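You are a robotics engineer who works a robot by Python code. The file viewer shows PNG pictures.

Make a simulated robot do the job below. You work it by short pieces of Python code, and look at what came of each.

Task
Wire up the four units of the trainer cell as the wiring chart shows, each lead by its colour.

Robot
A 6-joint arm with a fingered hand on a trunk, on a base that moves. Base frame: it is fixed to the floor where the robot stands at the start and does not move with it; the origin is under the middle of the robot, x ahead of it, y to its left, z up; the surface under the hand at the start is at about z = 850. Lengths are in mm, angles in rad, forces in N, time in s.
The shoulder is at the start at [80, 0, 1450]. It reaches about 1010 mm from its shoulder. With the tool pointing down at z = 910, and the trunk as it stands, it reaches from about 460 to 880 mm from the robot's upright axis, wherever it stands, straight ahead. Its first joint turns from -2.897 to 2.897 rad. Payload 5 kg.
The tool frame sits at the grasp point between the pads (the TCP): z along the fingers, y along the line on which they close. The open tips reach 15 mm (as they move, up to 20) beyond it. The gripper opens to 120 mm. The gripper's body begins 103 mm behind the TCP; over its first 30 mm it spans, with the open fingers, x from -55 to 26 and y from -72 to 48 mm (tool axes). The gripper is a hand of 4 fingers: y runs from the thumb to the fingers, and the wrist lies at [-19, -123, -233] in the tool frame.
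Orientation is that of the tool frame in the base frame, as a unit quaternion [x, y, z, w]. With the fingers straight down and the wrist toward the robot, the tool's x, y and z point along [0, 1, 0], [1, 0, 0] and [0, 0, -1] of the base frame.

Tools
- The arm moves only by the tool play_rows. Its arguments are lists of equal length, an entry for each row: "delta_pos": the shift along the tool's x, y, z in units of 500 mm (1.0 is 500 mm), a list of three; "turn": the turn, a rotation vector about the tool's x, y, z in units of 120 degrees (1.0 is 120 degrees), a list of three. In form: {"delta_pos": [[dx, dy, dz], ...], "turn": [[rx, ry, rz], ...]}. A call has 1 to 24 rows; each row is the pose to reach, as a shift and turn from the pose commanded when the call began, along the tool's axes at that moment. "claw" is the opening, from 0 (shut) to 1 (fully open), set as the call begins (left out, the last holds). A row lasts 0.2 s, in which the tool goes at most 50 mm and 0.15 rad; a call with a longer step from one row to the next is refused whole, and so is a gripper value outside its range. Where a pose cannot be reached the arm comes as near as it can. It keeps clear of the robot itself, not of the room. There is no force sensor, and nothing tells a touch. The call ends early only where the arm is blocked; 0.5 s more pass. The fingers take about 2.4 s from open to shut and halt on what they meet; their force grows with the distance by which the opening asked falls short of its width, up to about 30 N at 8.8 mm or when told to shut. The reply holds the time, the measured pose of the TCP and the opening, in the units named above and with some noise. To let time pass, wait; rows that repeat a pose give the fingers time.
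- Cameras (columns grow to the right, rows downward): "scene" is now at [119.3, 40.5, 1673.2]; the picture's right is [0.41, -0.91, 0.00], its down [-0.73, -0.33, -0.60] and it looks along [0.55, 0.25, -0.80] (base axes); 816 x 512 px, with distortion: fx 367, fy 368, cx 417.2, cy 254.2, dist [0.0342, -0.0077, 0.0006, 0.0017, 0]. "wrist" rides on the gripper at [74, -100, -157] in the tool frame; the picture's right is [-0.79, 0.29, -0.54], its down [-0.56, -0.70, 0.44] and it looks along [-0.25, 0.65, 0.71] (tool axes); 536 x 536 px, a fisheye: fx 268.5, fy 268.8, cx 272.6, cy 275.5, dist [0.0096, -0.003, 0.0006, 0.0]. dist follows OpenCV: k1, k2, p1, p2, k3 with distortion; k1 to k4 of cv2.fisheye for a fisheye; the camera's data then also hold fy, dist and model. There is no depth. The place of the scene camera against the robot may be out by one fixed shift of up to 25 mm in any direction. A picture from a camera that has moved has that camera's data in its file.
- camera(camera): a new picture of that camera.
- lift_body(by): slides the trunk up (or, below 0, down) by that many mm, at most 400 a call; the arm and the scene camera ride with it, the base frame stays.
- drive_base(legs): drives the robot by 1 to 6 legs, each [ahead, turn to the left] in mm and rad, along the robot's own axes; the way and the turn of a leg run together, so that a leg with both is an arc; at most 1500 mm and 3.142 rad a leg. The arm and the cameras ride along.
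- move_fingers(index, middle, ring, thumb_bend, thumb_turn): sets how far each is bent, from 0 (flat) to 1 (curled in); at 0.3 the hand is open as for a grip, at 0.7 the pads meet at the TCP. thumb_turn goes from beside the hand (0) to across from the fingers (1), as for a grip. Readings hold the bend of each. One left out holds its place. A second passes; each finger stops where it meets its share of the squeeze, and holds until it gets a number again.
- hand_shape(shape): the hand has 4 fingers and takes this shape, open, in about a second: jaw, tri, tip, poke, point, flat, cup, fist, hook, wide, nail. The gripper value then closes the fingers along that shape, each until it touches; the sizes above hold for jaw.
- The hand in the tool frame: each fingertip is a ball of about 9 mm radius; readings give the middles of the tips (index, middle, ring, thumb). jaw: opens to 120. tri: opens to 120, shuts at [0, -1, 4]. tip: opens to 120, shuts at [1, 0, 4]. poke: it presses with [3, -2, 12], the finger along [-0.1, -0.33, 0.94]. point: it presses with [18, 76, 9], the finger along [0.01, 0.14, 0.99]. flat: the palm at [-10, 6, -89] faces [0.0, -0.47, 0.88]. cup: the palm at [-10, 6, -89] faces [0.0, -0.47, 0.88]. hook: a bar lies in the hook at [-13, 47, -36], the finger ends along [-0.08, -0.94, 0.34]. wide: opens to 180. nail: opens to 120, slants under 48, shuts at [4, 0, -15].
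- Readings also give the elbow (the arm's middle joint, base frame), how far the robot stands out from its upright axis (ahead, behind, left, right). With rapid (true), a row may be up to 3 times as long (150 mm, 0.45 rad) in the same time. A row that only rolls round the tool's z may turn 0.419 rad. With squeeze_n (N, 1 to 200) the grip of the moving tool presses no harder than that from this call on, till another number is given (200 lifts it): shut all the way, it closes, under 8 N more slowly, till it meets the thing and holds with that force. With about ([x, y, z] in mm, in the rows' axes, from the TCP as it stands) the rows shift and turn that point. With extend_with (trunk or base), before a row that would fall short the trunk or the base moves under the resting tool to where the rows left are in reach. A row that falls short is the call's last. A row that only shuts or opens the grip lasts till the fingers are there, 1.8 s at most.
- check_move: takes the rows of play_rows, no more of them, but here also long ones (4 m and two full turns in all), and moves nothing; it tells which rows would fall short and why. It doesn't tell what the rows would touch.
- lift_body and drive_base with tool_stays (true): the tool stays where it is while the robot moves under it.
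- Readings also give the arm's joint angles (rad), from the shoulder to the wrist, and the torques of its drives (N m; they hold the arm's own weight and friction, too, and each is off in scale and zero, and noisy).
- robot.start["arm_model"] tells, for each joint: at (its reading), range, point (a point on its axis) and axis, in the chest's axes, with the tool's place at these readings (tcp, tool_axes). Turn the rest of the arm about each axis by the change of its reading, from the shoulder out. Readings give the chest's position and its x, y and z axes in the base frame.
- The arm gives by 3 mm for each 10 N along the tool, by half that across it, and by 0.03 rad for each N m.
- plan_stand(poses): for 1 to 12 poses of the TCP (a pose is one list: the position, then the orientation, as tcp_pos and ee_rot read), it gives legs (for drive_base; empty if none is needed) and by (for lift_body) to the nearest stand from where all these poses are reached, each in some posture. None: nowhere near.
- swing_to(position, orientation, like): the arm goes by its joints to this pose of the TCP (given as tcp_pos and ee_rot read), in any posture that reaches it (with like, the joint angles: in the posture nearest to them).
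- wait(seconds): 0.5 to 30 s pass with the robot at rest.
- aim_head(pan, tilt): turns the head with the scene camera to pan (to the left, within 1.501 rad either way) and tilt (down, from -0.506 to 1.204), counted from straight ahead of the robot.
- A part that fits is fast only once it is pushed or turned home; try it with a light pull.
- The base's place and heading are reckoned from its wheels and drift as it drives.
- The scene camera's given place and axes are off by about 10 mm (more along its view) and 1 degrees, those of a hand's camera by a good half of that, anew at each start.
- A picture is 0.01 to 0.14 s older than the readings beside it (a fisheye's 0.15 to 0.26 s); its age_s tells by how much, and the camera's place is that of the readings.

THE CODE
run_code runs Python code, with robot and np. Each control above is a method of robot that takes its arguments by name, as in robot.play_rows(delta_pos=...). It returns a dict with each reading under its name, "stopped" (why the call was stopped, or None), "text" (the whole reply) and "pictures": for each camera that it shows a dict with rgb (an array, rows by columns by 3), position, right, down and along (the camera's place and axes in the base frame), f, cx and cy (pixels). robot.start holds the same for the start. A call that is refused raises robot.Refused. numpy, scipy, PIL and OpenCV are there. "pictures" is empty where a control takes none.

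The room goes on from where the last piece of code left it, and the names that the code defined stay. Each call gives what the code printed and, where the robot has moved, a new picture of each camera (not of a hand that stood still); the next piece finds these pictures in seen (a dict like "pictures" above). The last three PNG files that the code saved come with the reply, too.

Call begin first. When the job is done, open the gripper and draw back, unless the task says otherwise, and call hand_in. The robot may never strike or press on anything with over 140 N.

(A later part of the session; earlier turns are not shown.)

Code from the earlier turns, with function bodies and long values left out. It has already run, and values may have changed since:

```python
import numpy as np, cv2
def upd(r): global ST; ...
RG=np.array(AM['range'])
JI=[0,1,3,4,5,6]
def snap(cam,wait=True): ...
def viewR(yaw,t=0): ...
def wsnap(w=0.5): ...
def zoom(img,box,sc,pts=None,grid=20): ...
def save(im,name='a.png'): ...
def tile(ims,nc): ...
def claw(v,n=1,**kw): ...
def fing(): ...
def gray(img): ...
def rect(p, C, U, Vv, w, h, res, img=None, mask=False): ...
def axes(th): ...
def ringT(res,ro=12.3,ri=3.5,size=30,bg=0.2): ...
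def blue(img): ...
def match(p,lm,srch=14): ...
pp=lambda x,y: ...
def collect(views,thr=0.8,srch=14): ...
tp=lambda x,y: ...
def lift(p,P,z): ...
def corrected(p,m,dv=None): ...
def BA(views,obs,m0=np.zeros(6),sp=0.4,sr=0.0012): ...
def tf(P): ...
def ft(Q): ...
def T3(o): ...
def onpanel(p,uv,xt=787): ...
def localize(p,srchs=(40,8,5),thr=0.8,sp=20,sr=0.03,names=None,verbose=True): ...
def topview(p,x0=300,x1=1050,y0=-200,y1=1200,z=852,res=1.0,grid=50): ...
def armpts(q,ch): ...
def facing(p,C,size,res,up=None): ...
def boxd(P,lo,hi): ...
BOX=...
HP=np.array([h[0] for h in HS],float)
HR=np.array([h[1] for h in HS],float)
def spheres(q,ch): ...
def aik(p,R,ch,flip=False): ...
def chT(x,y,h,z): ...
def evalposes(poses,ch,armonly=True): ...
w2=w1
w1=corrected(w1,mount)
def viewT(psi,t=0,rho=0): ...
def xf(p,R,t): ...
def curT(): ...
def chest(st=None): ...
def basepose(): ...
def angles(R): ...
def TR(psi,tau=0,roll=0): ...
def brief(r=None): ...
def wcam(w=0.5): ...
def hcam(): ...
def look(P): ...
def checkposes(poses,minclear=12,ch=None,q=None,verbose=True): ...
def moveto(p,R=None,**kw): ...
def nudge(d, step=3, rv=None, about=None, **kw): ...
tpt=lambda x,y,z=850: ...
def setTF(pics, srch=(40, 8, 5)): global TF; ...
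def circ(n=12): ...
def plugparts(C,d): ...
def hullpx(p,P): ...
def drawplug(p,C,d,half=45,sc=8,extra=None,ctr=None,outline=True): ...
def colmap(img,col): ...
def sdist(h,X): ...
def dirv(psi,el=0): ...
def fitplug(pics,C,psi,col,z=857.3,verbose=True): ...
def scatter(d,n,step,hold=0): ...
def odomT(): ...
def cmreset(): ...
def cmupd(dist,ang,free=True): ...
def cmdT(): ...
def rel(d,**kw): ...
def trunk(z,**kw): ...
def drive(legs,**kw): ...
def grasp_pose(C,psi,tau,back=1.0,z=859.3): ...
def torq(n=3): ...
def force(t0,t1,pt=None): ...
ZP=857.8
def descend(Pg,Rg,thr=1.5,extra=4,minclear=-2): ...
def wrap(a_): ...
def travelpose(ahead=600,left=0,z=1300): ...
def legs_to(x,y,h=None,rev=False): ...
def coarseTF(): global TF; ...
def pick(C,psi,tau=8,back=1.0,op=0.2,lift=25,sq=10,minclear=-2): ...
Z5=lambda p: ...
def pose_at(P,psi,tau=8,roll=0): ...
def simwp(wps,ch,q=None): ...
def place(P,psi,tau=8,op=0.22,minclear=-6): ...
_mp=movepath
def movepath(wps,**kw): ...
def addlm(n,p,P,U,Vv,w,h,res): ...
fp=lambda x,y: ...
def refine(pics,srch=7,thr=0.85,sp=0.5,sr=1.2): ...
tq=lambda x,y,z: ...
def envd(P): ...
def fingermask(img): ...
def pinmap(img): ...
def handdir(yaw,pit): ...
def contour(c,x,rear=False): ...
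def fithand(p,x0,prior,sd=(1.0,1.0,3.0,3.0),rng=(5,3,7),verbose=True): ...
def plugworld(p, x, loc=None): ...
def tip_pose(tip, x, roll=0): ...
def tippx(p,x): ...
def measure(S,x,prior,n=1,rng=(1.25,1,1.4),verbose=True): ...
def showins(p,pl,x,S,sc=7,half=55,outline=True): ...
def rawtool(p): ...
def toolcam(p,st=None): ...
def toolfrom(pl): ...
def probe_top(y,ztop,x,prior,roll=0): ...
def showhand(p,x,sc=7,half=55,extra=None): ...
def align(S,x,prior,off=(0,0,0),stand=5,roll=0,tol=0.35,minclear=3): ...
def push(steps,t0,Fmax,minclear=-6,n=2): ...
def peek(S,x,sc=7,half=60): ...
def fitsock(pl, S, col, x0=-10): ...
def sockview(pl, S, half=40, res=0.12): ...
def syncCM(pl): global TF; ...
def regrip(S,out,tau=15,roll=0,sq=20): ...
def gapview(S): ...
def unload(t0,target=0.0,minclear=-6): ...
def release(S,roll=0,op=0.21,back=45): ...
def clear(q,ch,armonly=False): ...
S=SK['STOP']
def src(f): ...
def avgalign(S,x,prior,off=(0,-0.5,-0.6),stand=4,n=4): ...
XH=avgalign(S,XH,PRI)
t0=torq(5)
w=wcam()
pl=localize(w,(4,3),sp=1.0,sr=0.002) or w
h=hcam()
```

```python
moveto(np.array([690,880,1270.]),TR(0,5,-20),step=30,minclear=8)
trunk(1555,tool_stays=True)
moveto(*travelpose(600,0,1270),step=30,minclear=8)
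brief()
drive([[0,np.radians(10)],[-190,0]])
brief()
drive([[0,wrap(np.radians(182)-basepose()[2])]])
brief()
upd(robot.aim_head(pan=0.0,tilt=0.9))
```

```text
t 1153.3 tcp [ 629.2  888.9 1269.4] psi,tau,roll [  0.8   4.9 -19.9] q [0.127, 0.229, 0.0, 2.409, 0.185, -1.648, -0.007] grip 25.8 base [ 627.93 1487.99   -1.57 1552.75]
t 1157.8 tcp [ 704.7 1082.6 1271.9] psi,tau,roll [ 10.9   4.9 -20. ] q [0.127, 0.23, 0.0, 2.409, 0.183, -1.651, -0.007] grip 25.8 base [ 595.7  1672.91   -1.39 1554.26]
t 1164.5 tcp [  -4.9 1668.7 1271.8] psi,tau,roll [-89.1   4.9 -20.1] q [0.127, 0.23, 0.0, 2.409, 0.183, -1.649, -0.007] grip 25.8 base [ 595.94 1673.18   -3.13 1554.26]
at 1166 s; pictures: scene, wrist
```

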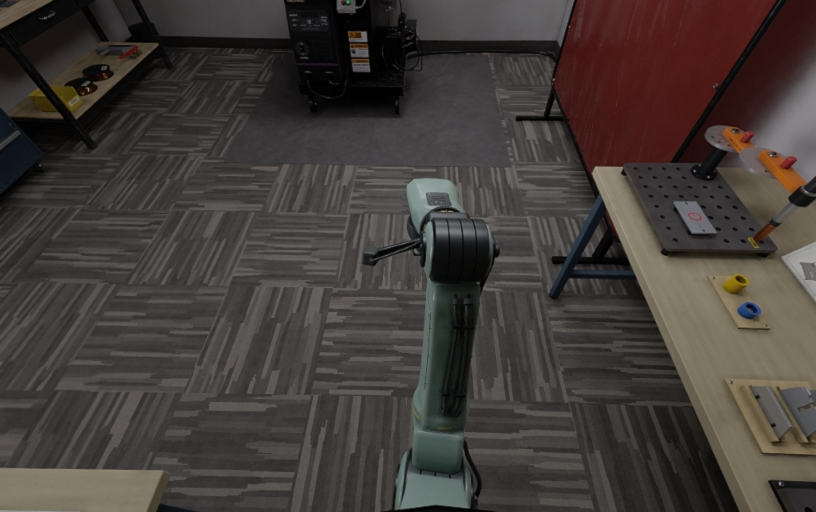

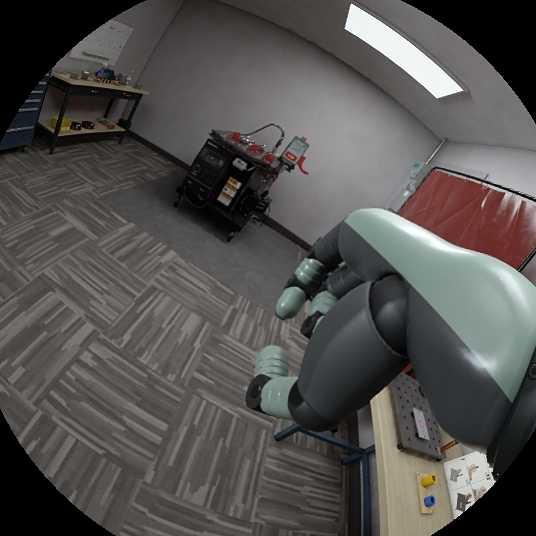

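```python
drive(legs_to(-120,1620,-np.pi/2)); brief()
look((790,700,950)); coarseTF(); brief()
upd(robot.aim_head(pan=0.0,tilt=0.9))
```

```text
t 1176.1 tcp [-105.1 1019.  1270.1] psi,tau,roll [  2.2   4.9 -19.9] q [0.127, 0.23, 0.0, 2.407, 0.183, -1.648, -0.007] grip 25.8 base [-121.84 1619.96   -1.54 1554.12]
loc n 37 med 0.09 out 1 d [  0.988 -37.221  -0.546  -0.901  -1.98  -13.336] sd [1.4 1.4 1.9 1.  1.4 1.1]
t 1177.6 tcp [-110.5  982.7 1270.1] psi,tau,roll [  1.5   4.9 -19.9] q [0.127, 0.23, 0.0, 2.407, 0.183, -1.648, -0.007] grip 25.8 base [-119.16 1583.81   -1.55 1554.12]
at 1179 s; pictures: scene, wrist
```

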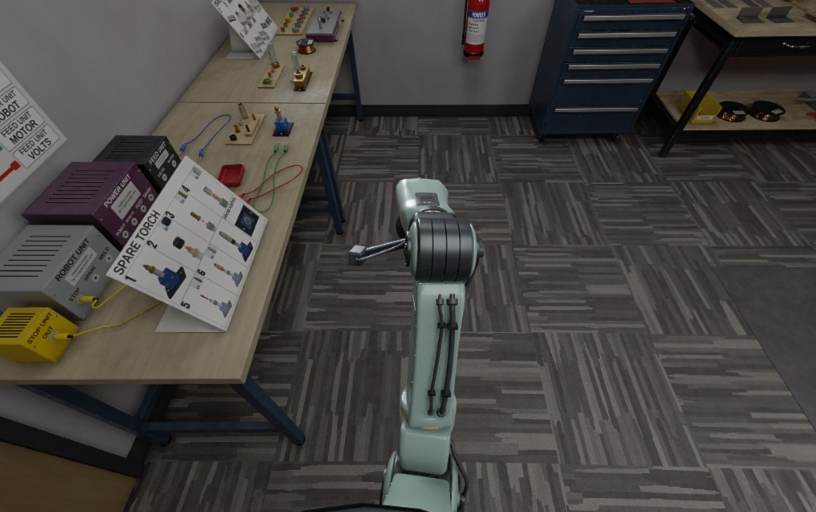

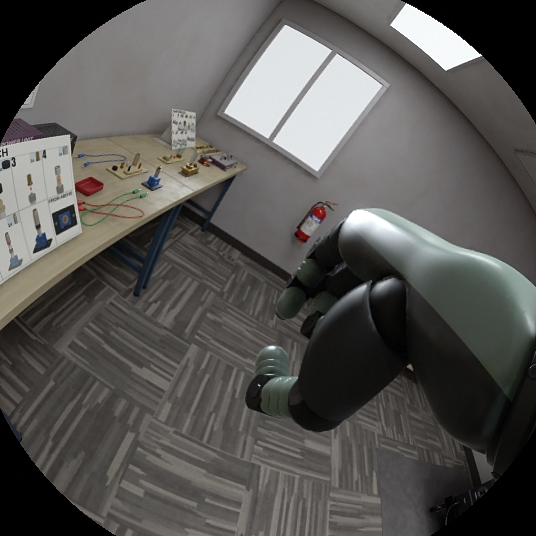

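```python
print({k:np.round(v,0).tolist() for k,v in BOX.items()}); print(RG[JI].round(2))
def rngpsi(P,ch,tau=8,minc=5,roll=0,mm=0.05):
    ok=[]
    for psi in range(-180,180,5):
        w,m,qs=evalposes([pose_at((P[0],P[1],P[2] if len(P)>2 else 859),psi,tau,roll)],ch,armonly=False)
        if qs is None or m<mm: continue
        S_,R,Nn=spheres(qs[0],ch); d=min((v-R).min() for k,v in envd(S_).items() if k!='table')
        if d>minc+6: ok.append(psi)
    segs=[]
    for a in ok:
        if segs and a-segs[-1][1]==5: segs[-1][1]=a
        else: segs.append([a,a])
    return segs
for st in [(184,354,0,1450),(184,354,0,1550),(184,300,0,1400),(100,354,0,1450)]:
    ch=chT(*st); print(st)
    for P in [(832,172),(746,210),(700,200),(700,450),(680,620),(680,700),(461,163),(529,466)]:
        print('   ',P,rngpsi(P,ch))
```

```text
{'stop': [[787, 975, 850], [900, 1071, 964]], 'robot': [[787, 731, 850], [990, 952, 1004]], 'power': [[787, 476, 850], [990, 714, 1020]], 'feed': [[787, 282, 850], [970, 448, 991]], 'wall': [[1020, -3000, 0], [1200, 3000, 2500]], 'table': [[316, -1500, 820], [1020, 1112, 850]], 'sbase': [[392, 568, 850], [584, 992, 854]], 'tray': [[545, 290, 850], [638, 408, 872]], 'board': [[572, -98, 850], [685, 137, 900]], 'torch': [[432, -35, 850], [504, 72, 965]], 'nozzle': [[635, -80, 850], [670, -45, 935]]}
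[[-2.86  2.86]
 [-1.15  2.16]
 [ 0.03  2.57]
 [-2.86  2.86]
 [-2.01  2.01]
 [-3.    3.  ]]
(184, 354, 0, 1450)
    (832, 172) [[60, 150]]
    (746, 210) [[-180, -165], [20, 175]]
    (700, 200) [[-35, -35], [0, 5], [85, 120]]
    (700, 450) [[15, 140]]
    (680, 620) [[-180, -175], [110, 175]]
    (680, 700) [[-180, -175], [140, 175]]
    (461, 163) [[-45, 95]]
    (529, 466) [[125, 170]]
(184, 354, 0, 1550)
    (832, 172) [[60, 120]]
    (746, 210) [[20, 165]]
    (700, 200) [[-180, -170], [-55, -35], [0, 5], [85, 120]]
    (700, 450) [[20, 140]]
    (680, 620) [[-180, -175], [110, 175]]
    (680, 700) [[-180, -175], [145, 175]]
    (461, 163) [[-75, 95]]
    (529, 466) [[-155, -135], [125, 170]]
(184, 300, 0, 1400)
    (832, 172) [[-180, -180], [60, 175]]
    (746, 210) [[20, 170]]
    (700, 200) [[0, 5], [85, 120]]
    (700, 450) [[15, 140]]
    (680, 620) [[-180, -175], [110, 175]]
    (680, 700) [[-180, -175], [135, 175]]
    (461, 163) [[-25, 95]]
    (529, 466) [[125, 170]]
(100, 354, 0, 1450)
    (832, 172) [[60, 120]]
    (746, 210) [[20, 160]]
    (700, 200) [[-180, -175], [-55, -35], [0, 5], [85, 120]]
    (700, 450) [[25, 140]]
    (680, 620) [[-180, -175], [110, 175]]
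    (680, 700) [[-180, -175], [150, 175]]
    (461, 163) [[-40, 95]]
    (529, 466) [[125, 170]]
at 1179 s; pictures: none, as the robot has not moved
```

```python
for st in [(184,420,0,1550),(184,500,0,1550),(184,500,0,1480),(150,580,0,1520)]:
    ch=chT(*st); print(st)
    for P in [(832,172),(746,210),(720,230),(730,180),(705,330),(680,620),(680,680),(690,730)]:
        print('   ',P,rngpsi(P,ch,tau=8,minc=0))
```

```text
(184, 420, 0, 1550)
    (832, 172) [[60, 105]]
    (746, 210) [[15, 145]]
    (720, 230) [[-45, -45], [0, 165]]
    (730, 180) [[-40, -20], [45, 100], [145, 145]]
    (705, 330) [[-5, 140]]
    (680, 620) [[-180, -170], [110, 175]]
    (680, 680) [[-180, -170], [140, 175]]
    (690, 730) []
(184, 500, 0, 1550)
    (832, 172) [[60, 85]]
    (746, 210) [[15, 120]]
    (720, 230) [[-45, -45], [0, 135]]
    (730, 180) [[-40, -20], [45, 100]]
    (705, 330) [[-5, 140]]
    (680, 620) [[-180, -170], [115, 175]]
    (680, 680) []
    (690, 730) []
(184, 500, 0, 1480)
    (832, 172) [[60, 105]]
    (746, 210) [[15, 145]]
    (720, 230) [[-45, -45], [0, 165]]
    (730, 180) [[-40, -20], [45, 100]]
    (705, 330) [[-5, 140]]
    (680, 620) [[-180, -170], [115, 175]]
    (680, 680) []
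    (690, 730) []
(150, 580, 0, 1520)
    (832, 172) []
    (746, 210) [[15, 95]]
    (720, 230) [[-45, -45], [0, 110]]
    (730, 180) [[-35, -20], [45, 90]]
    (705, 330) [[-5, 140]]
    (680, 620) []
    (680, 680) []
    (690, 730) []
at 1179 s; pictures: none, as the robot has not moved
```

```python
for st in [(184,354,0,1450),(184,354,0,1400),(190,320,0,1450)]:
    ch=chT(*st); print(st)
    for P in [(720,230),(730,225),(735,215),(725,245),(715,260)]:
        print('   ',P,rngpsi(P,ch,tau=8,minc=0),rngpsi(P,ch,tau=4,minc=0))
```

```text
(184, 354, 0, 1450)
    (720, 230) [[-180, -180], [0, 175]] [[-180, -175], [10, 175]]
    (730, 225) [[-180, -175], [5, 175]] [[-180, -170], [15, 175]]
    (735, 215) [[-180, -170], [10, 175]] [[-180, -170], [15, 175]]
    (725, 245) [[5, 160]] [[10, 160]]
    (715, 260) [[0, 150]] [[5, 150]]
(184, 354, 0, 1400)
    (720, 230) [[0, 160]] [[10, 165]]
    (730, 225) [[5, 160]] [[15, 165]]
    (735, 215) [[10, 165]] [[15, 165]]
    (725, 245) [[5, 160]] [[10, 160]]
    (715, 260) [[0, 150]] [[5, 150]]
(190, 320, 0, 1450)
    (720, 230) [[-180, -180], [0, 175]] [[-180, -175], [10, 175]]
    (730, 225) [[-180, -175], [5, 175]] [[-180, -175], [15, 175]]
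    (735, 215) [[-180, -175], [10, 175]] [[-180, -175], [15, 175]]
    (725, 245) [[5, 160]] [[10, 160]]
    (715, 260) [[0, 150]] [[5, 150]]
at 1179 s; pictures: none, as the robot has not moved
```

```python
drive(legs_to(-120,365,0.0)); brief()
look((790,550,950)); coarseTF(); brief()
```

```text
t 1192.2 tcp [ 480.5  438.  1268.3] psi,tau,roll [ 96.9   5.  -20. ] q [0.126, 0.229, 0.0, 2.405, 0.183, -1.644, -0.007] grip 25.8 base [-116.19  369.77    0.11 1551.33]
loc n 45 med 0.08 out 0 d [  1.556  14.829   1.064  -1.102   0.087 -37.926] sd [0.9 1.  1.1 0.6 1.1 0.6]
t 1193.3 tcp [ 483.7  435.3 1268.3] psi,tau,roll [ 94.9   5.2 -20.1] q [0.126, 0.229, 0.0, 2.405, 0.183, -1.644, -0.007] grip 25.8 base [-115.19  389.6     0.08 1551.33]
at 1193 s; pictures: scene, wrist
```

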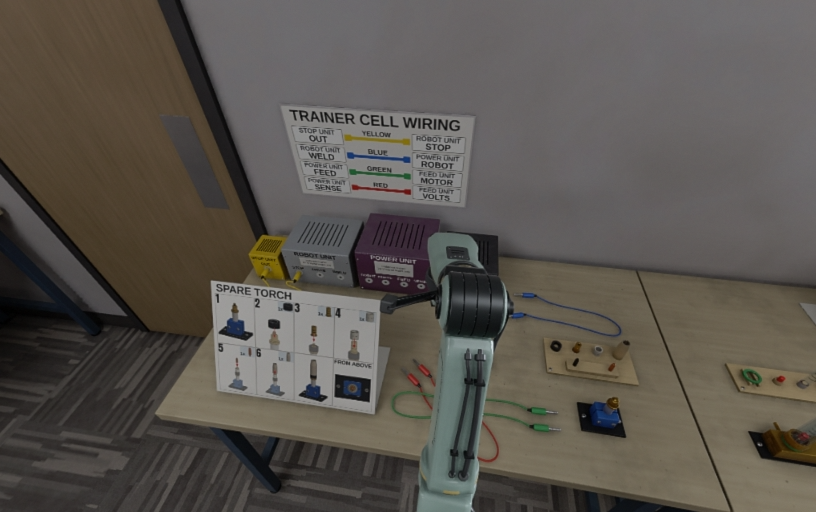

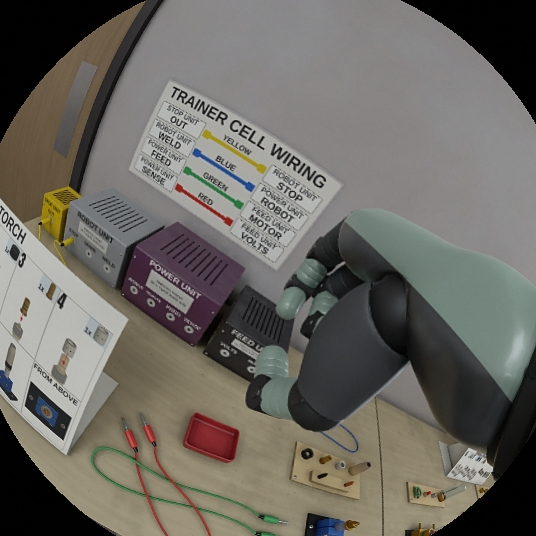

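```python
drive(legs_to(184,354,0.0)); brief()
look((790,550,950)); coarseTF(); brief()
trunk(1450,tool_stays=True); brief()
moveto(np.array([640,300,1080.]),TR(90,5,-10),step=30)
w1=wcam()
moveto(np.array([700,160,1000.]),TR(90,5,0),step=30)
w2=wcam()
pics=setTF([w1,w2],(40,10,5)); brief()
look((750,200,850))
```

```text
t 1198.9 tcp [ 790.5  352.9 1267.8] psi,tau,roll [ 90.3   5.1 -19.9] q [0.126, 0.23, 0.0, 2.405, 0.182, -1.644, -0.007] grip 25.8 base [ 190.48  352.62   -0.   1551.91]
loc n 45 med 0.06 out 0 d [-0.08   2.994 -1.713 -0.744  0.16   1.197] sd [0.8 0.7 0.7 0.6 1.  0.6]
t 1200.1 tcp [ 790.5  356.4 1267.7] psi,tau,roll [ 90.4   5.1 -19.9] q [0.126, 0.23, 0.0, 2.405, 0.182, -1.644, -0.007] grip 25.8 base [ 190.44  355.58   -0.   1551.91]
t 1203.0 tcp [ 791.8  356.2 1268.5] psi,tau,roll [ 90.4   5.  -20. ] q [0.126, 0.508, 0.0, 2.456, 0.197, -1.969, 0.056] grip 25.8 base [ 190.8   356.88   -0.   1452.21]
check BAD (135.9, 'table', 'upper') margin -0.04 jump 0.07 [ 0.43 -0.12  0.    2.6   0.38 -1.71 -0.21]
Traceback (most recent call last):
  File "code108", line 4, in <module>
    moveto(np.array([640,300,1080.]),TR(90,5,-10),step=30)
    ~~~~~~^^^^^^^^^^^^^^^^^^^^^^^^^^^^^^^^^^^^^^^^^^^^^^^^
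  File "code24", line 53, in moveto
    def moveto(p,R=None,**kw): return movepath([(p,R)],**kw)
                                      ~~~~~~~~^^^^^^^^^^^^^^
  File "code58", line 5, in movepath
    if not ok and not kw.get('dry'): raise RuntimeError('move not done')
                                     ^^^^^^^^^^^^^^^^^^^^^^^^^^^^^^^^^^^
RuntimeError: move not done
at 1203 s; pictures: scene, wrist
```

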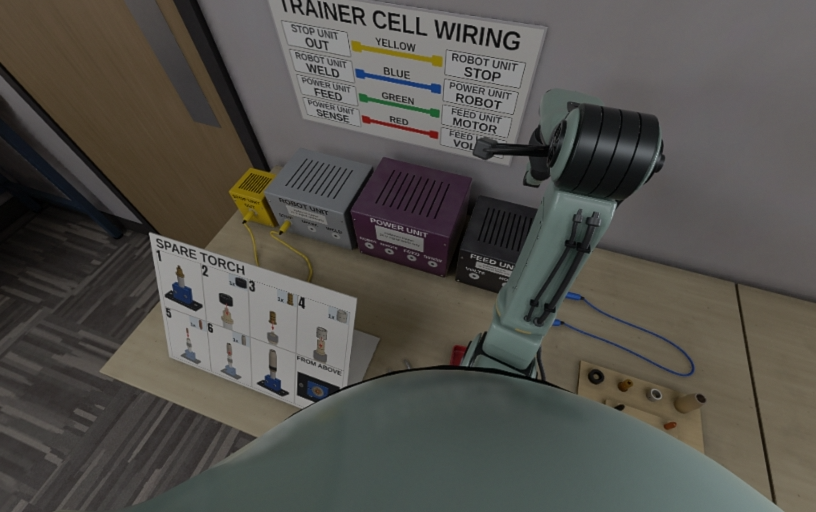

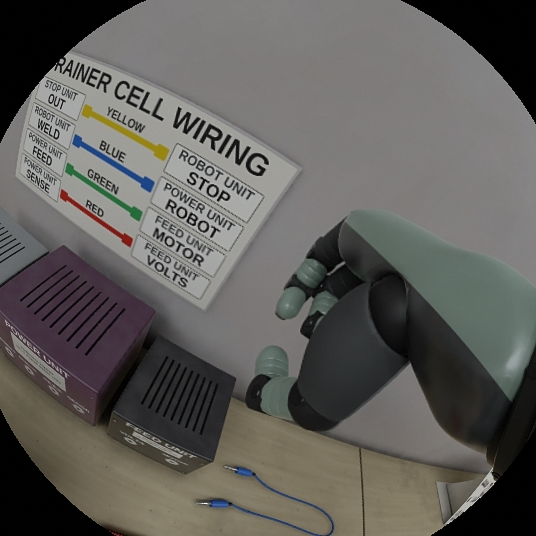

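```python
moveto(np.array([720,300,1070.]),TR(90,5,-5),step=30)
w1=wcam()
moveto(np.array([720,170,980.]),TR(90,5,0),step=30)
w2=wcam()
pics=setTF([w1,w2],(40,10,5)); brief()
look((750,200,850))
b2=fitplug(pics,(746,210),103,'b',z=ZP); b1=fitplug(pics,(832,172),95,'b',z=ZP)
save(tile([topview(q,620,920,-140,340,856,0.6) for q in pics],2))
```

```text
loc n 27 med 0.05 out 0 d [-1.444  0.577  1.306 -0.733 -0.225  0.746] sd [0.2 0.2 0.2 0.5 0.5 0.4]
loc n 12 med 0.04 out 0 d [-2.1    0.083  1.075 -1.459  0.357 -0.292] sd [0.3 0.3 0.3 0.9 0.9 0.7]
TF step [-1.729  0.281  0.983 -0.634  0.111  0.273] per view [[0.3, 0.2, 0.3, 0.0, -0.4, 0.6], [-0.3, -0.2, -0.0, -0.7, 0.3, -0.3]]
t 1208.0 tcp [717.2 174.1 981.4] psi,tau,roll [89.9  4.9  0.2] q [0.6, 0.131, 0.0, 2.032, 0.408, -1.637, -0.435] grip 25.8 base [ 189.07  357.11   -0.   1453.2 ]
plug b [751.6 204.7 106.9] rms 0.43
plug b [838.2 167.7  94.5] rms 0.23
at 1209 s; pictures: scene, wrist, a.png
```

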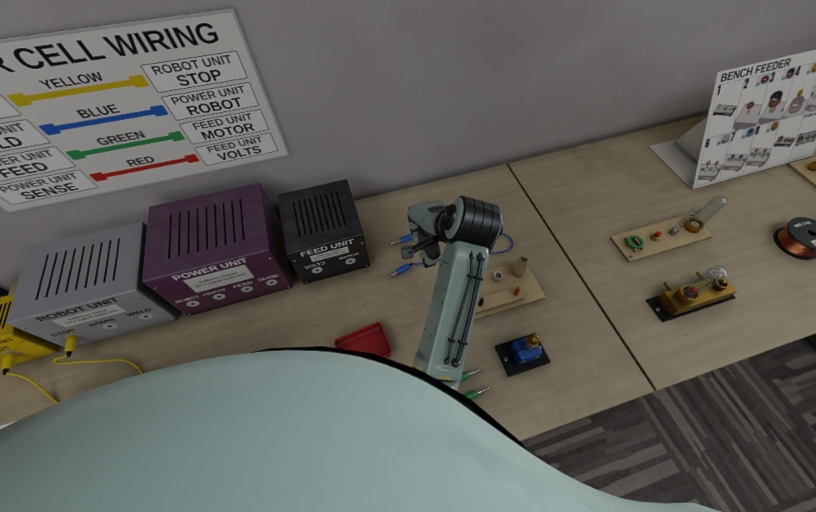

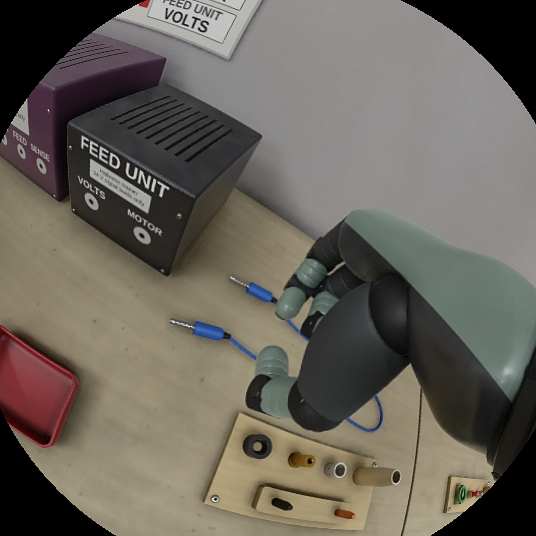

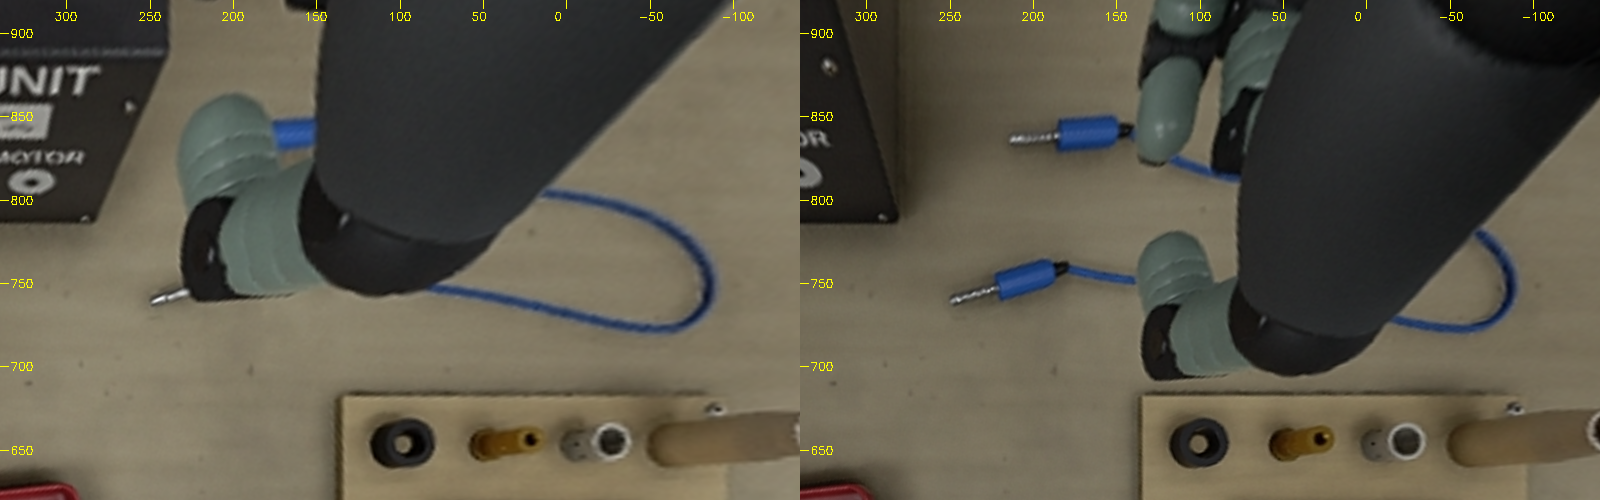

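```python
b2=fitplug(pics[1:],(751,205),106,'b',z=ZP); b1=fitplug(pics[1:],(838,168),95,'b',z=ZP)
ch=chest()
for P in [(682,250),(682,330),(682,420),(682,450),(682,480),(682,510),(690,450),(690,480),(670,480),(660,480),(660,450)]:
    print(P,[rngpsi(P,ch,tau=t,minc=0) for t in (4,8,14)])
print(np.c_[HP,HR].round(0).tolist())
```

```text
plug b [751.6 204.8 106.5] rms 0.11
plug b [838.3 167.7  94.7] rms 0.11
(682, 250) [[[-15, 175]], [[-25, 170]], [[-35, 165]]]
(682, 330) [[[-180, -180], [135, 175]], [[-180, -180], [135, 175]], [[135, 170]]]
(682, 420) [[[-180, -165], [45, 70], [135, 175]], [[-180, -170], [45, 70], [135, 175]], [[-180, -180], [50, 65], [135, 175]]]
(682, 450) [[[-180, -160], [5, 15], [45, 175]], [[-180, -165], [0, 0], [45, 175]], [[-180, -180], [50, 175]]]
(682, 480) [[[-180, -155], [60, 175]], [[-180, -165], [55, 175]], [[-180, -180], [50, 175]]]
(682, 510) [[[-180, -155], [75, 175]], [[-180, -165], [70, 175]], [[-180, -180], [60, 175]]]
(690, 450) [[[-180, -160], [0, 175]], [[-180, -175], [0, 0], [15, 15], [30, 175]], [[40, 175]]]
(690, 480) [[[-180, -160], [55, 175]], [[-180, -175], [50, 175]], [[45, 175]]]
(670, 480) [[[-180, -155], [60, 175]], [[-180, -160], [55, 175]], [[-180, -170], [50, 175]]]
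(660, 480) [[[-180, -160], [60, 175]], [[-180, -160], [55, 175]], [[-180, -170], [55, 175]]]
(660, 450) [[[-180, -165], [70, 115], [170, 175]], [[-180, -165], [75, 115], [170, 175]], [[-180, -175], [75, 110], [170, 175]]]
[[-19.0, -81.0, -177.0, 40.0], [-19.0, -50.0, -140.0, 40.0], [-33.0, -12.0, -118.0, 28.0], [2.0, -12.0, -118.0, 27.0], [-33.0, 18.0, -92.0, 27.0], [3.0, 18.0, -92.0, 26.0], [3.0, -42.0, -92.0, 26.0], [0.0, -45.0, -60.0, 19.0], [0.0, -38.0, -30.0, 14.0], [12.0, 42.0, -60.0, 15.0], [6.0, 35.0, -28.0, 13.0], [-14.0, 35.0, -55.0, 15.0], [-40.0, 30.0, -55.0, 17.0], [-14.0, 15.0, -35.0, 13.0], [-40.0, 12.0, -42.0, 14.0], [74.0, -100.0, -157.0, 18.0], [45.0, -92.0, -165.0, 14.0]]
at 1209 s; pictures: none, as the robot has not moved
```

```python
C,ps=b2
Pg,Rg=grasp_pose(C,ps,5,back=1,z=858.5)
moveto(Pg+[0,0,70],Rg,step=25,minclear=3)
pl=localize(wcam(),(4,3),sp=1.0,sr=0.002); print(toolfrom(pl)[0]-cmdT()[0])
C,ps=fitplug([pl],C[:2],ps,'b',z=ZP)
pick(b2[0],b2[1],5,back=1,lift=12)
```

```text
loc n 12 med 0.06 out 1 d [-0.256 -0.598 -0.77  -1.57  -0.586 -1.03 ] sd [0.2 0.2 0.2 0.6 0.9 0.6]
[-2.49   0.587 -1.029]
plug b [751.1 206.1 106. ] rms 0.22
  touch: ball z 859.3 F [ 0.4 -0.4  2. ] xy err [-0.4 -0.2]
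nail 10.0 [0.74, 1.0, 1.0, 0.48, 1.0] [[5.2, 13.4, -14.8], [-10.5, -2.6, -69.2], [-32.9, -5.8, -78.2], [1.9, -17.1, -17.2]]
at 1225 s; pictures: scene, wrist, pick.png
```

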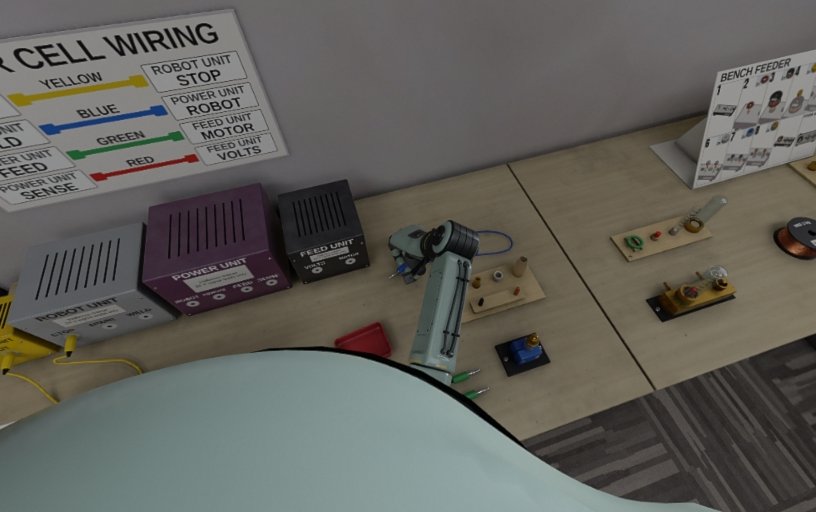

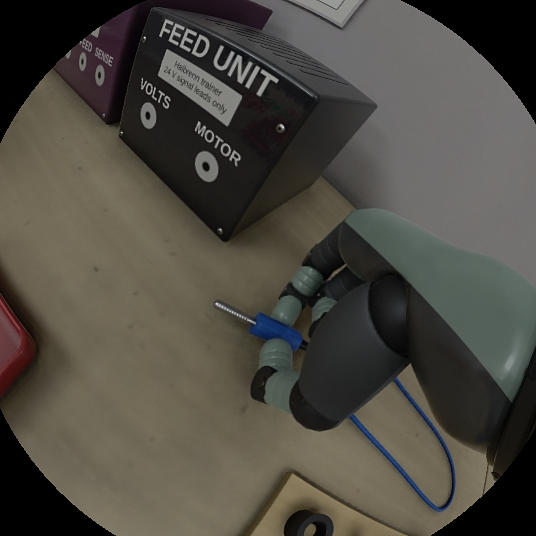

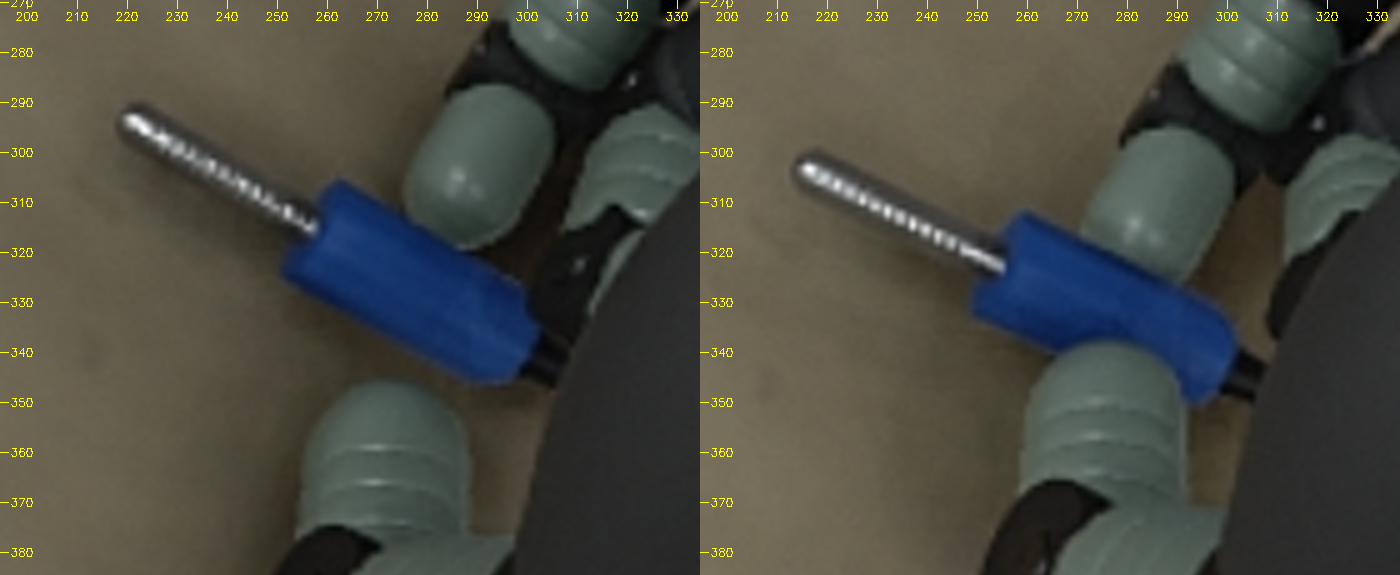

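```python
wp=[pose_at((712,260,872),100,5),pose_at((705,440,872),90,5),pose_at((697,450,872),50,4),pose_at((692,450,872),8,4)]
print(movepath(wp,step=15,astep=0.08,minclear=0,dry=True))
movepath(wp[:2],step=15,astep=0.08,minclear=0); look((700,380,850)); fing()
```

```text
check BAD (-1.7, 'sign', 'fore') margin 0.09 jump 0.12 [-0.52  0.11  0.    1.68 -0.66 -1.91  1.78]
False
nail 9.8 [0.74, 1.0, 1.0, 0.48, 1.0] [[5.2, 13.4, -14.8], [-10.5, -2.6, -69.2], [-33.4, -5.6, -78.1], [3.7, -17.0, -16.8]]
at 1231 s; pictures: scene, wrist
```

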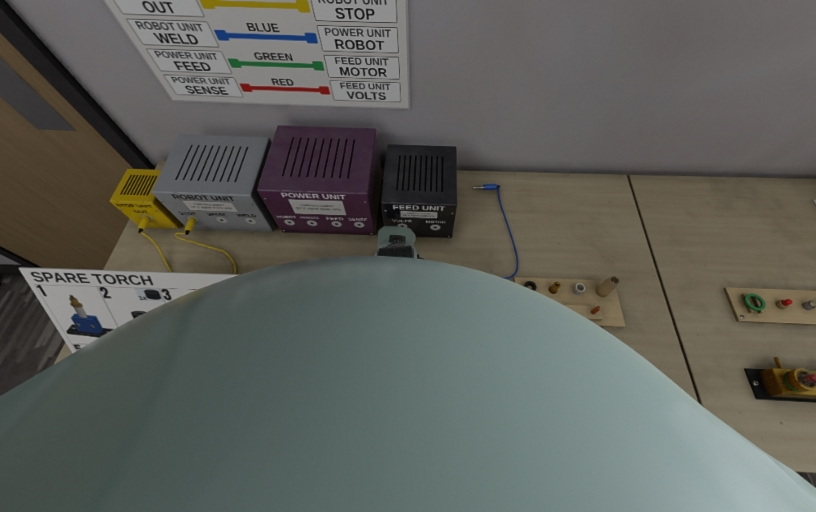

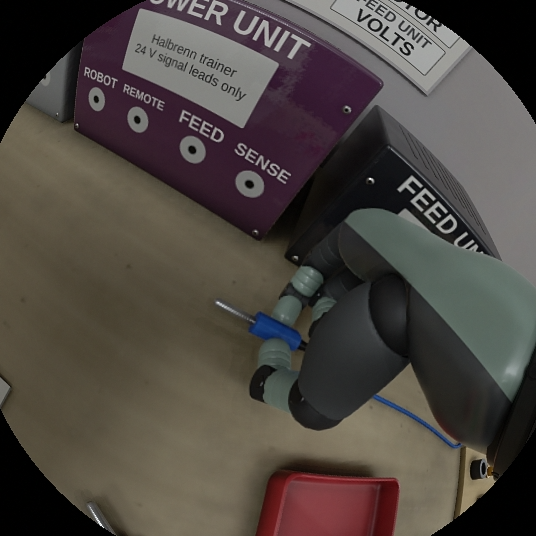

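```python
wp=[pose_at((702,438,870),50,4),pose_at((698,436,870),10,4)]
movepath(wp,step=15,astep=0.08,minclear=0)
w=wcam()
place((698,436),10,4)
brief()
moveto(*pose_at((690,380,990),60,5),step=25,minclear=3)
w2=wcam(); pl=localize(w2,(4,3),sp=1.0,sr=0.002) or w2
save(tile([w['rgb'],topview(pl,560,880,40,520,856,0.6)],2))
```

```text
down at ball z 859.8 [0.1 0.2 2.3]
t 1248.2 tcp [695.6 436.  886.9] psi,tau,roll [10.3  3.8  0.2] q [-0.48, 0.106, 0.0, 1.772, -0.684, -1.941, 1.66] grip 26.7 base [ 189.01  357.33   -0.   1453.2 ]
loc n 15 med 0.07 out 0 d [-1.252 -0.763 -1.166  0.264  0.249 -2.326] sd [0.2 0.2 0.2 0.6 0.8 0.5]
at 1251 s; pictures: scene, wrist, a.png
```

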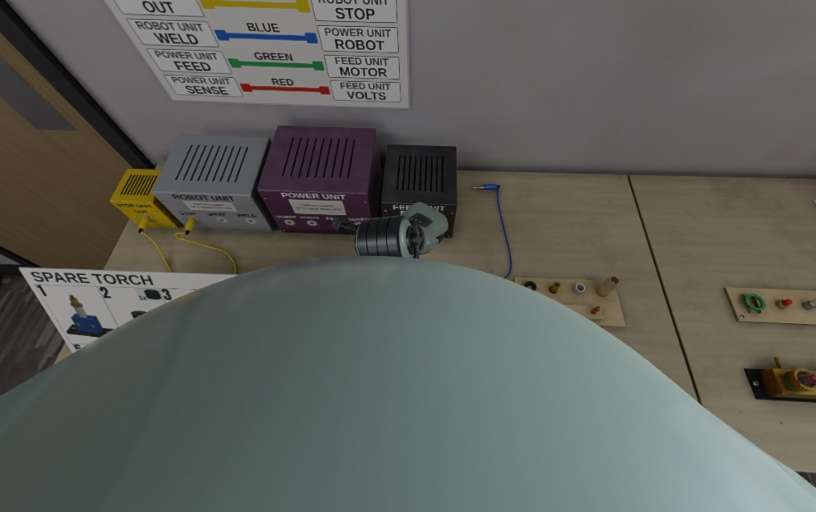

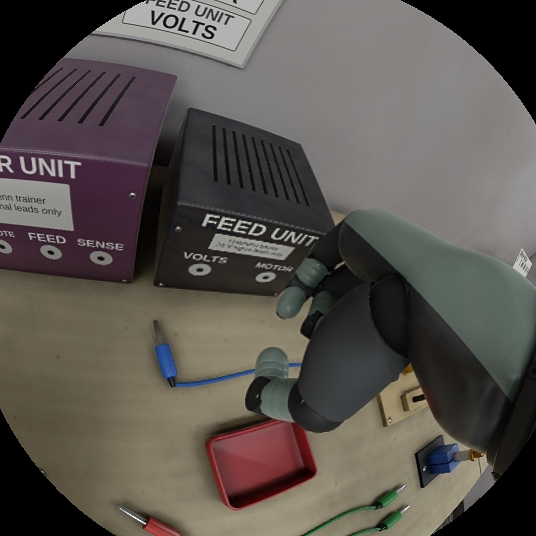

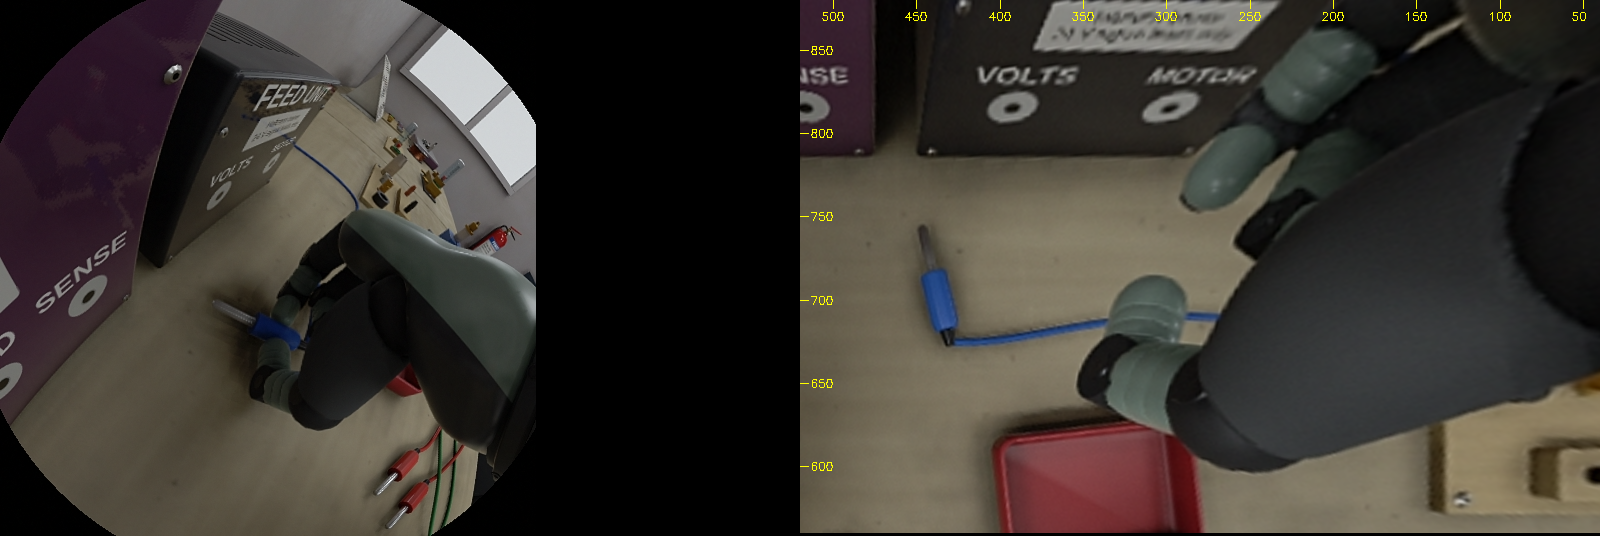

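```python
b2=fitplug([pl],(701,437),12,'b',z=ZP)
moveto(*pose_at((760,90,990),95,5),step=25,minclear=3)
w2=wcam(); pl=localize(w2,(4,3),sp=1.0,sr=0.002) or w2
b1=fitplug([pl],(838,168),95,'b',z=ZP)
save(topview(pl,560,900,20,520,856,0.6))
```

```text
plug b [698.6 436.4  13.8] rms 0.08
loc n 7 med 0.04 out 0 d [-0.611 -0.561 -0.658 -0.517  0.012  0.84 ] sd [0.4 0.5 0.4 1.4 1.2 1.3]
plug b [856.2 166.8 260.7] rms 0.28
at 1255 s; pictures: scene, wrist, a.png
```

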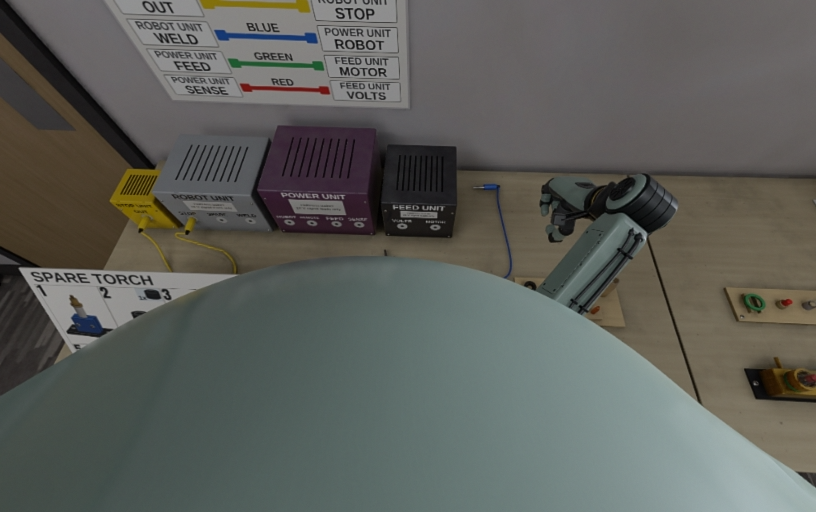

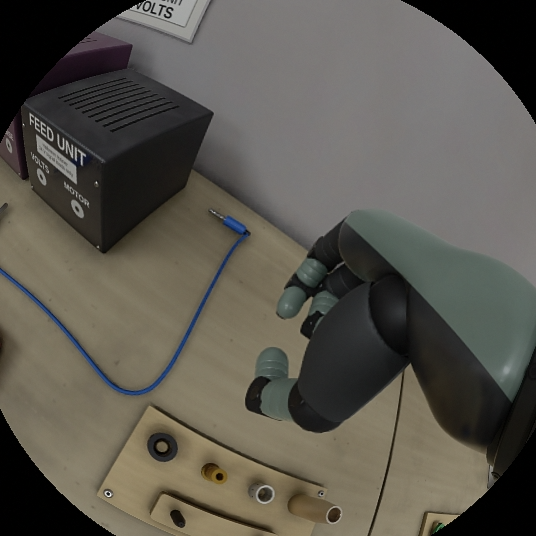

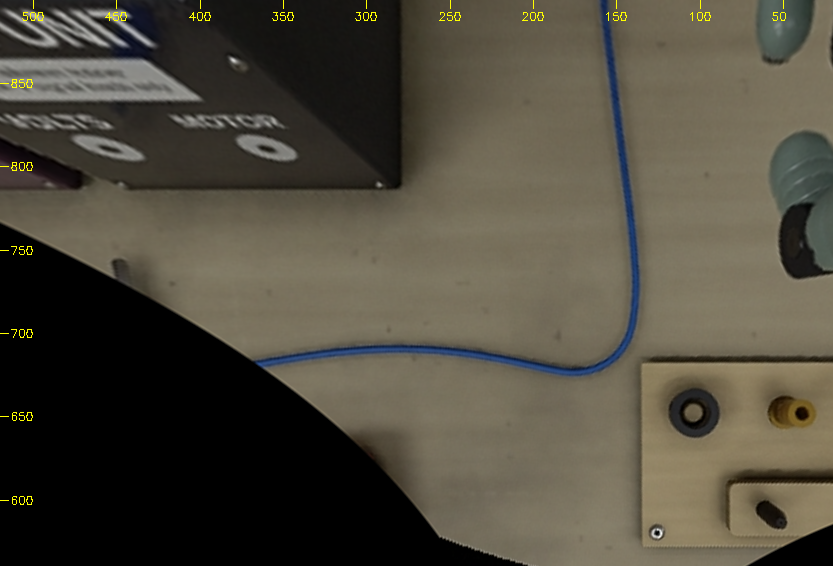

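```python
save(topview(pl,650,1040,20,520,856,0.6))
b1=fitplug([pl],(952,178),90,'b',z=ZP)
ch=chest(); print([rngpsi(b1[0][:2],ch,tau=t,minc=-4) for t in (0,5,10)])
for z in (1400,1350): print(z,rngpsi(b1[0][:2],chT(189,357,0,z),tau=5,minc=-4))
```

```text
plug b [951.5 177.1  93. ] rms 0.24
[[[15, 15], [80, 120]], [[70, 110]], [[50, 105]]]
1400 [[70, 115]]
1350 [[70, 115]]
at 1255 s; pictures: a.png
```

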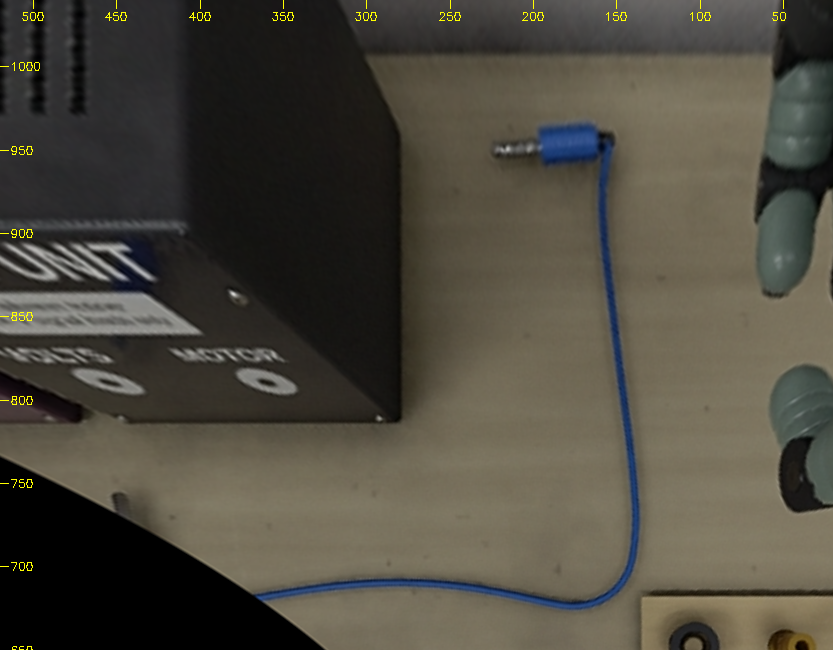

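```python
trunk(1400,tool_stays=True)
C,ps=b1
Pg,Rg=grasp_pose(C-[25,0,0],95,5,back=0,z=858.5)
moveto(Pg+[0,0,60],Rg,step=20,minclear=3)
w=wcam(); pl=localize(w,(6,3),sp=2.0,sr=0.003) or w; print(toolfrom(pl)[0]-curT()[0])
print(fitplug([pl],C[:2],ps,'b',z=ZP)); print(fitplug([w],C[:2],ps,'b',z=ZP)); fing(); brief()
h=hcam(); save(tile([topview(pl,880,1060,80,300,850,0.4),zoom(h['rgb'],(440,130,560,230),4.5)],2))
```

```text
too few 0
[ 0.601  0.152 -0.457]
plug b [952.5 177.   94.6] rms 0.13
(array([952.507, 177.013, 857.8  ]), np.float64(94.61352091690776))
plug b [952.5 177.   94.6] rms 0.13
(array([952.507, 177.013, 857.8  ]), np.float64(94.61352091690776))
nail 26.9 [0.71, 0.93, 0.95, 0.48, 1.0] [[3.8, 23.4, -14.7], [-11.3, -4.3, -56.3], [-33.2, -7.3, -64.6], [1.4, -23.1, -17.2]]
t 1260.0 tcp [927.9 175.1 901.8] psi,tau,roll [95.1  4.9 -0. ] q [0.405, 0.565, 0.0, 1.278, 0.367, -1.299, -0.468] grip 26.9 base [ 189.46  357.8    -0.   1401.6 ]
at 1260 s; pictures: scene, wrist, a.png
```

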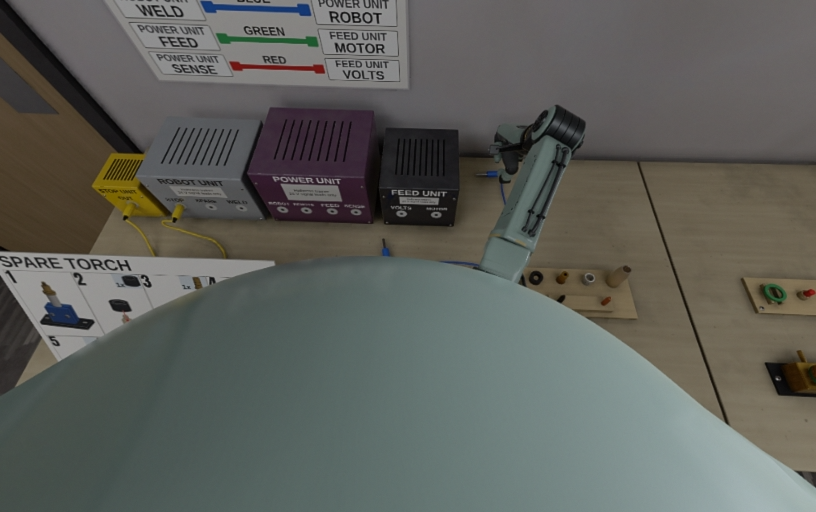

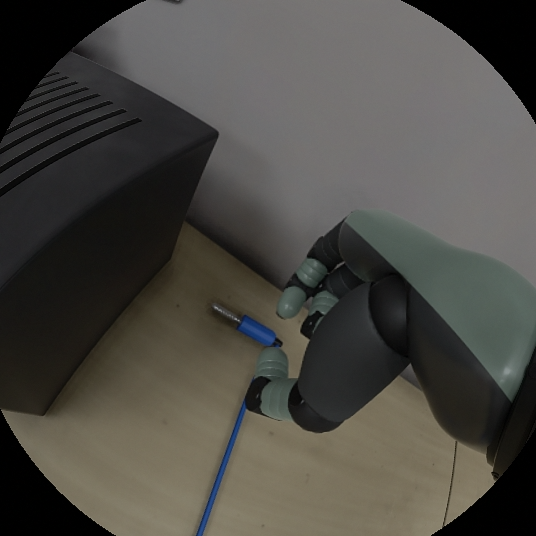

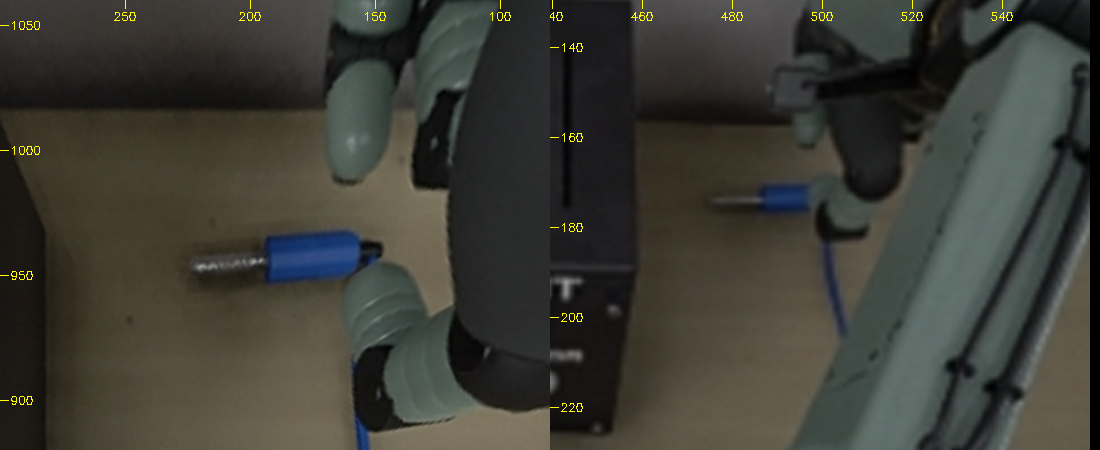

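```python
pick(np.array([950.0,177.5,ZP]),95,5,back=-0.5,op=0.21,lift=12,minclear=-6)
```

```text
touch: ball z 860.5 F [ 0.2 -0.9  2.6] xy err [-1.1 -1.2]
nail 9.4 [0.74, 1.0, 1.0, 0.48, 1.0] [[5.1, 11.6, -15.5], [-11.5, -2.9, -68.9], [-33.5, -5.1, -76.9], [2.6, -16.8, -17.7]]
at 1276 s; pictures: scene, wrist, pick.png
```

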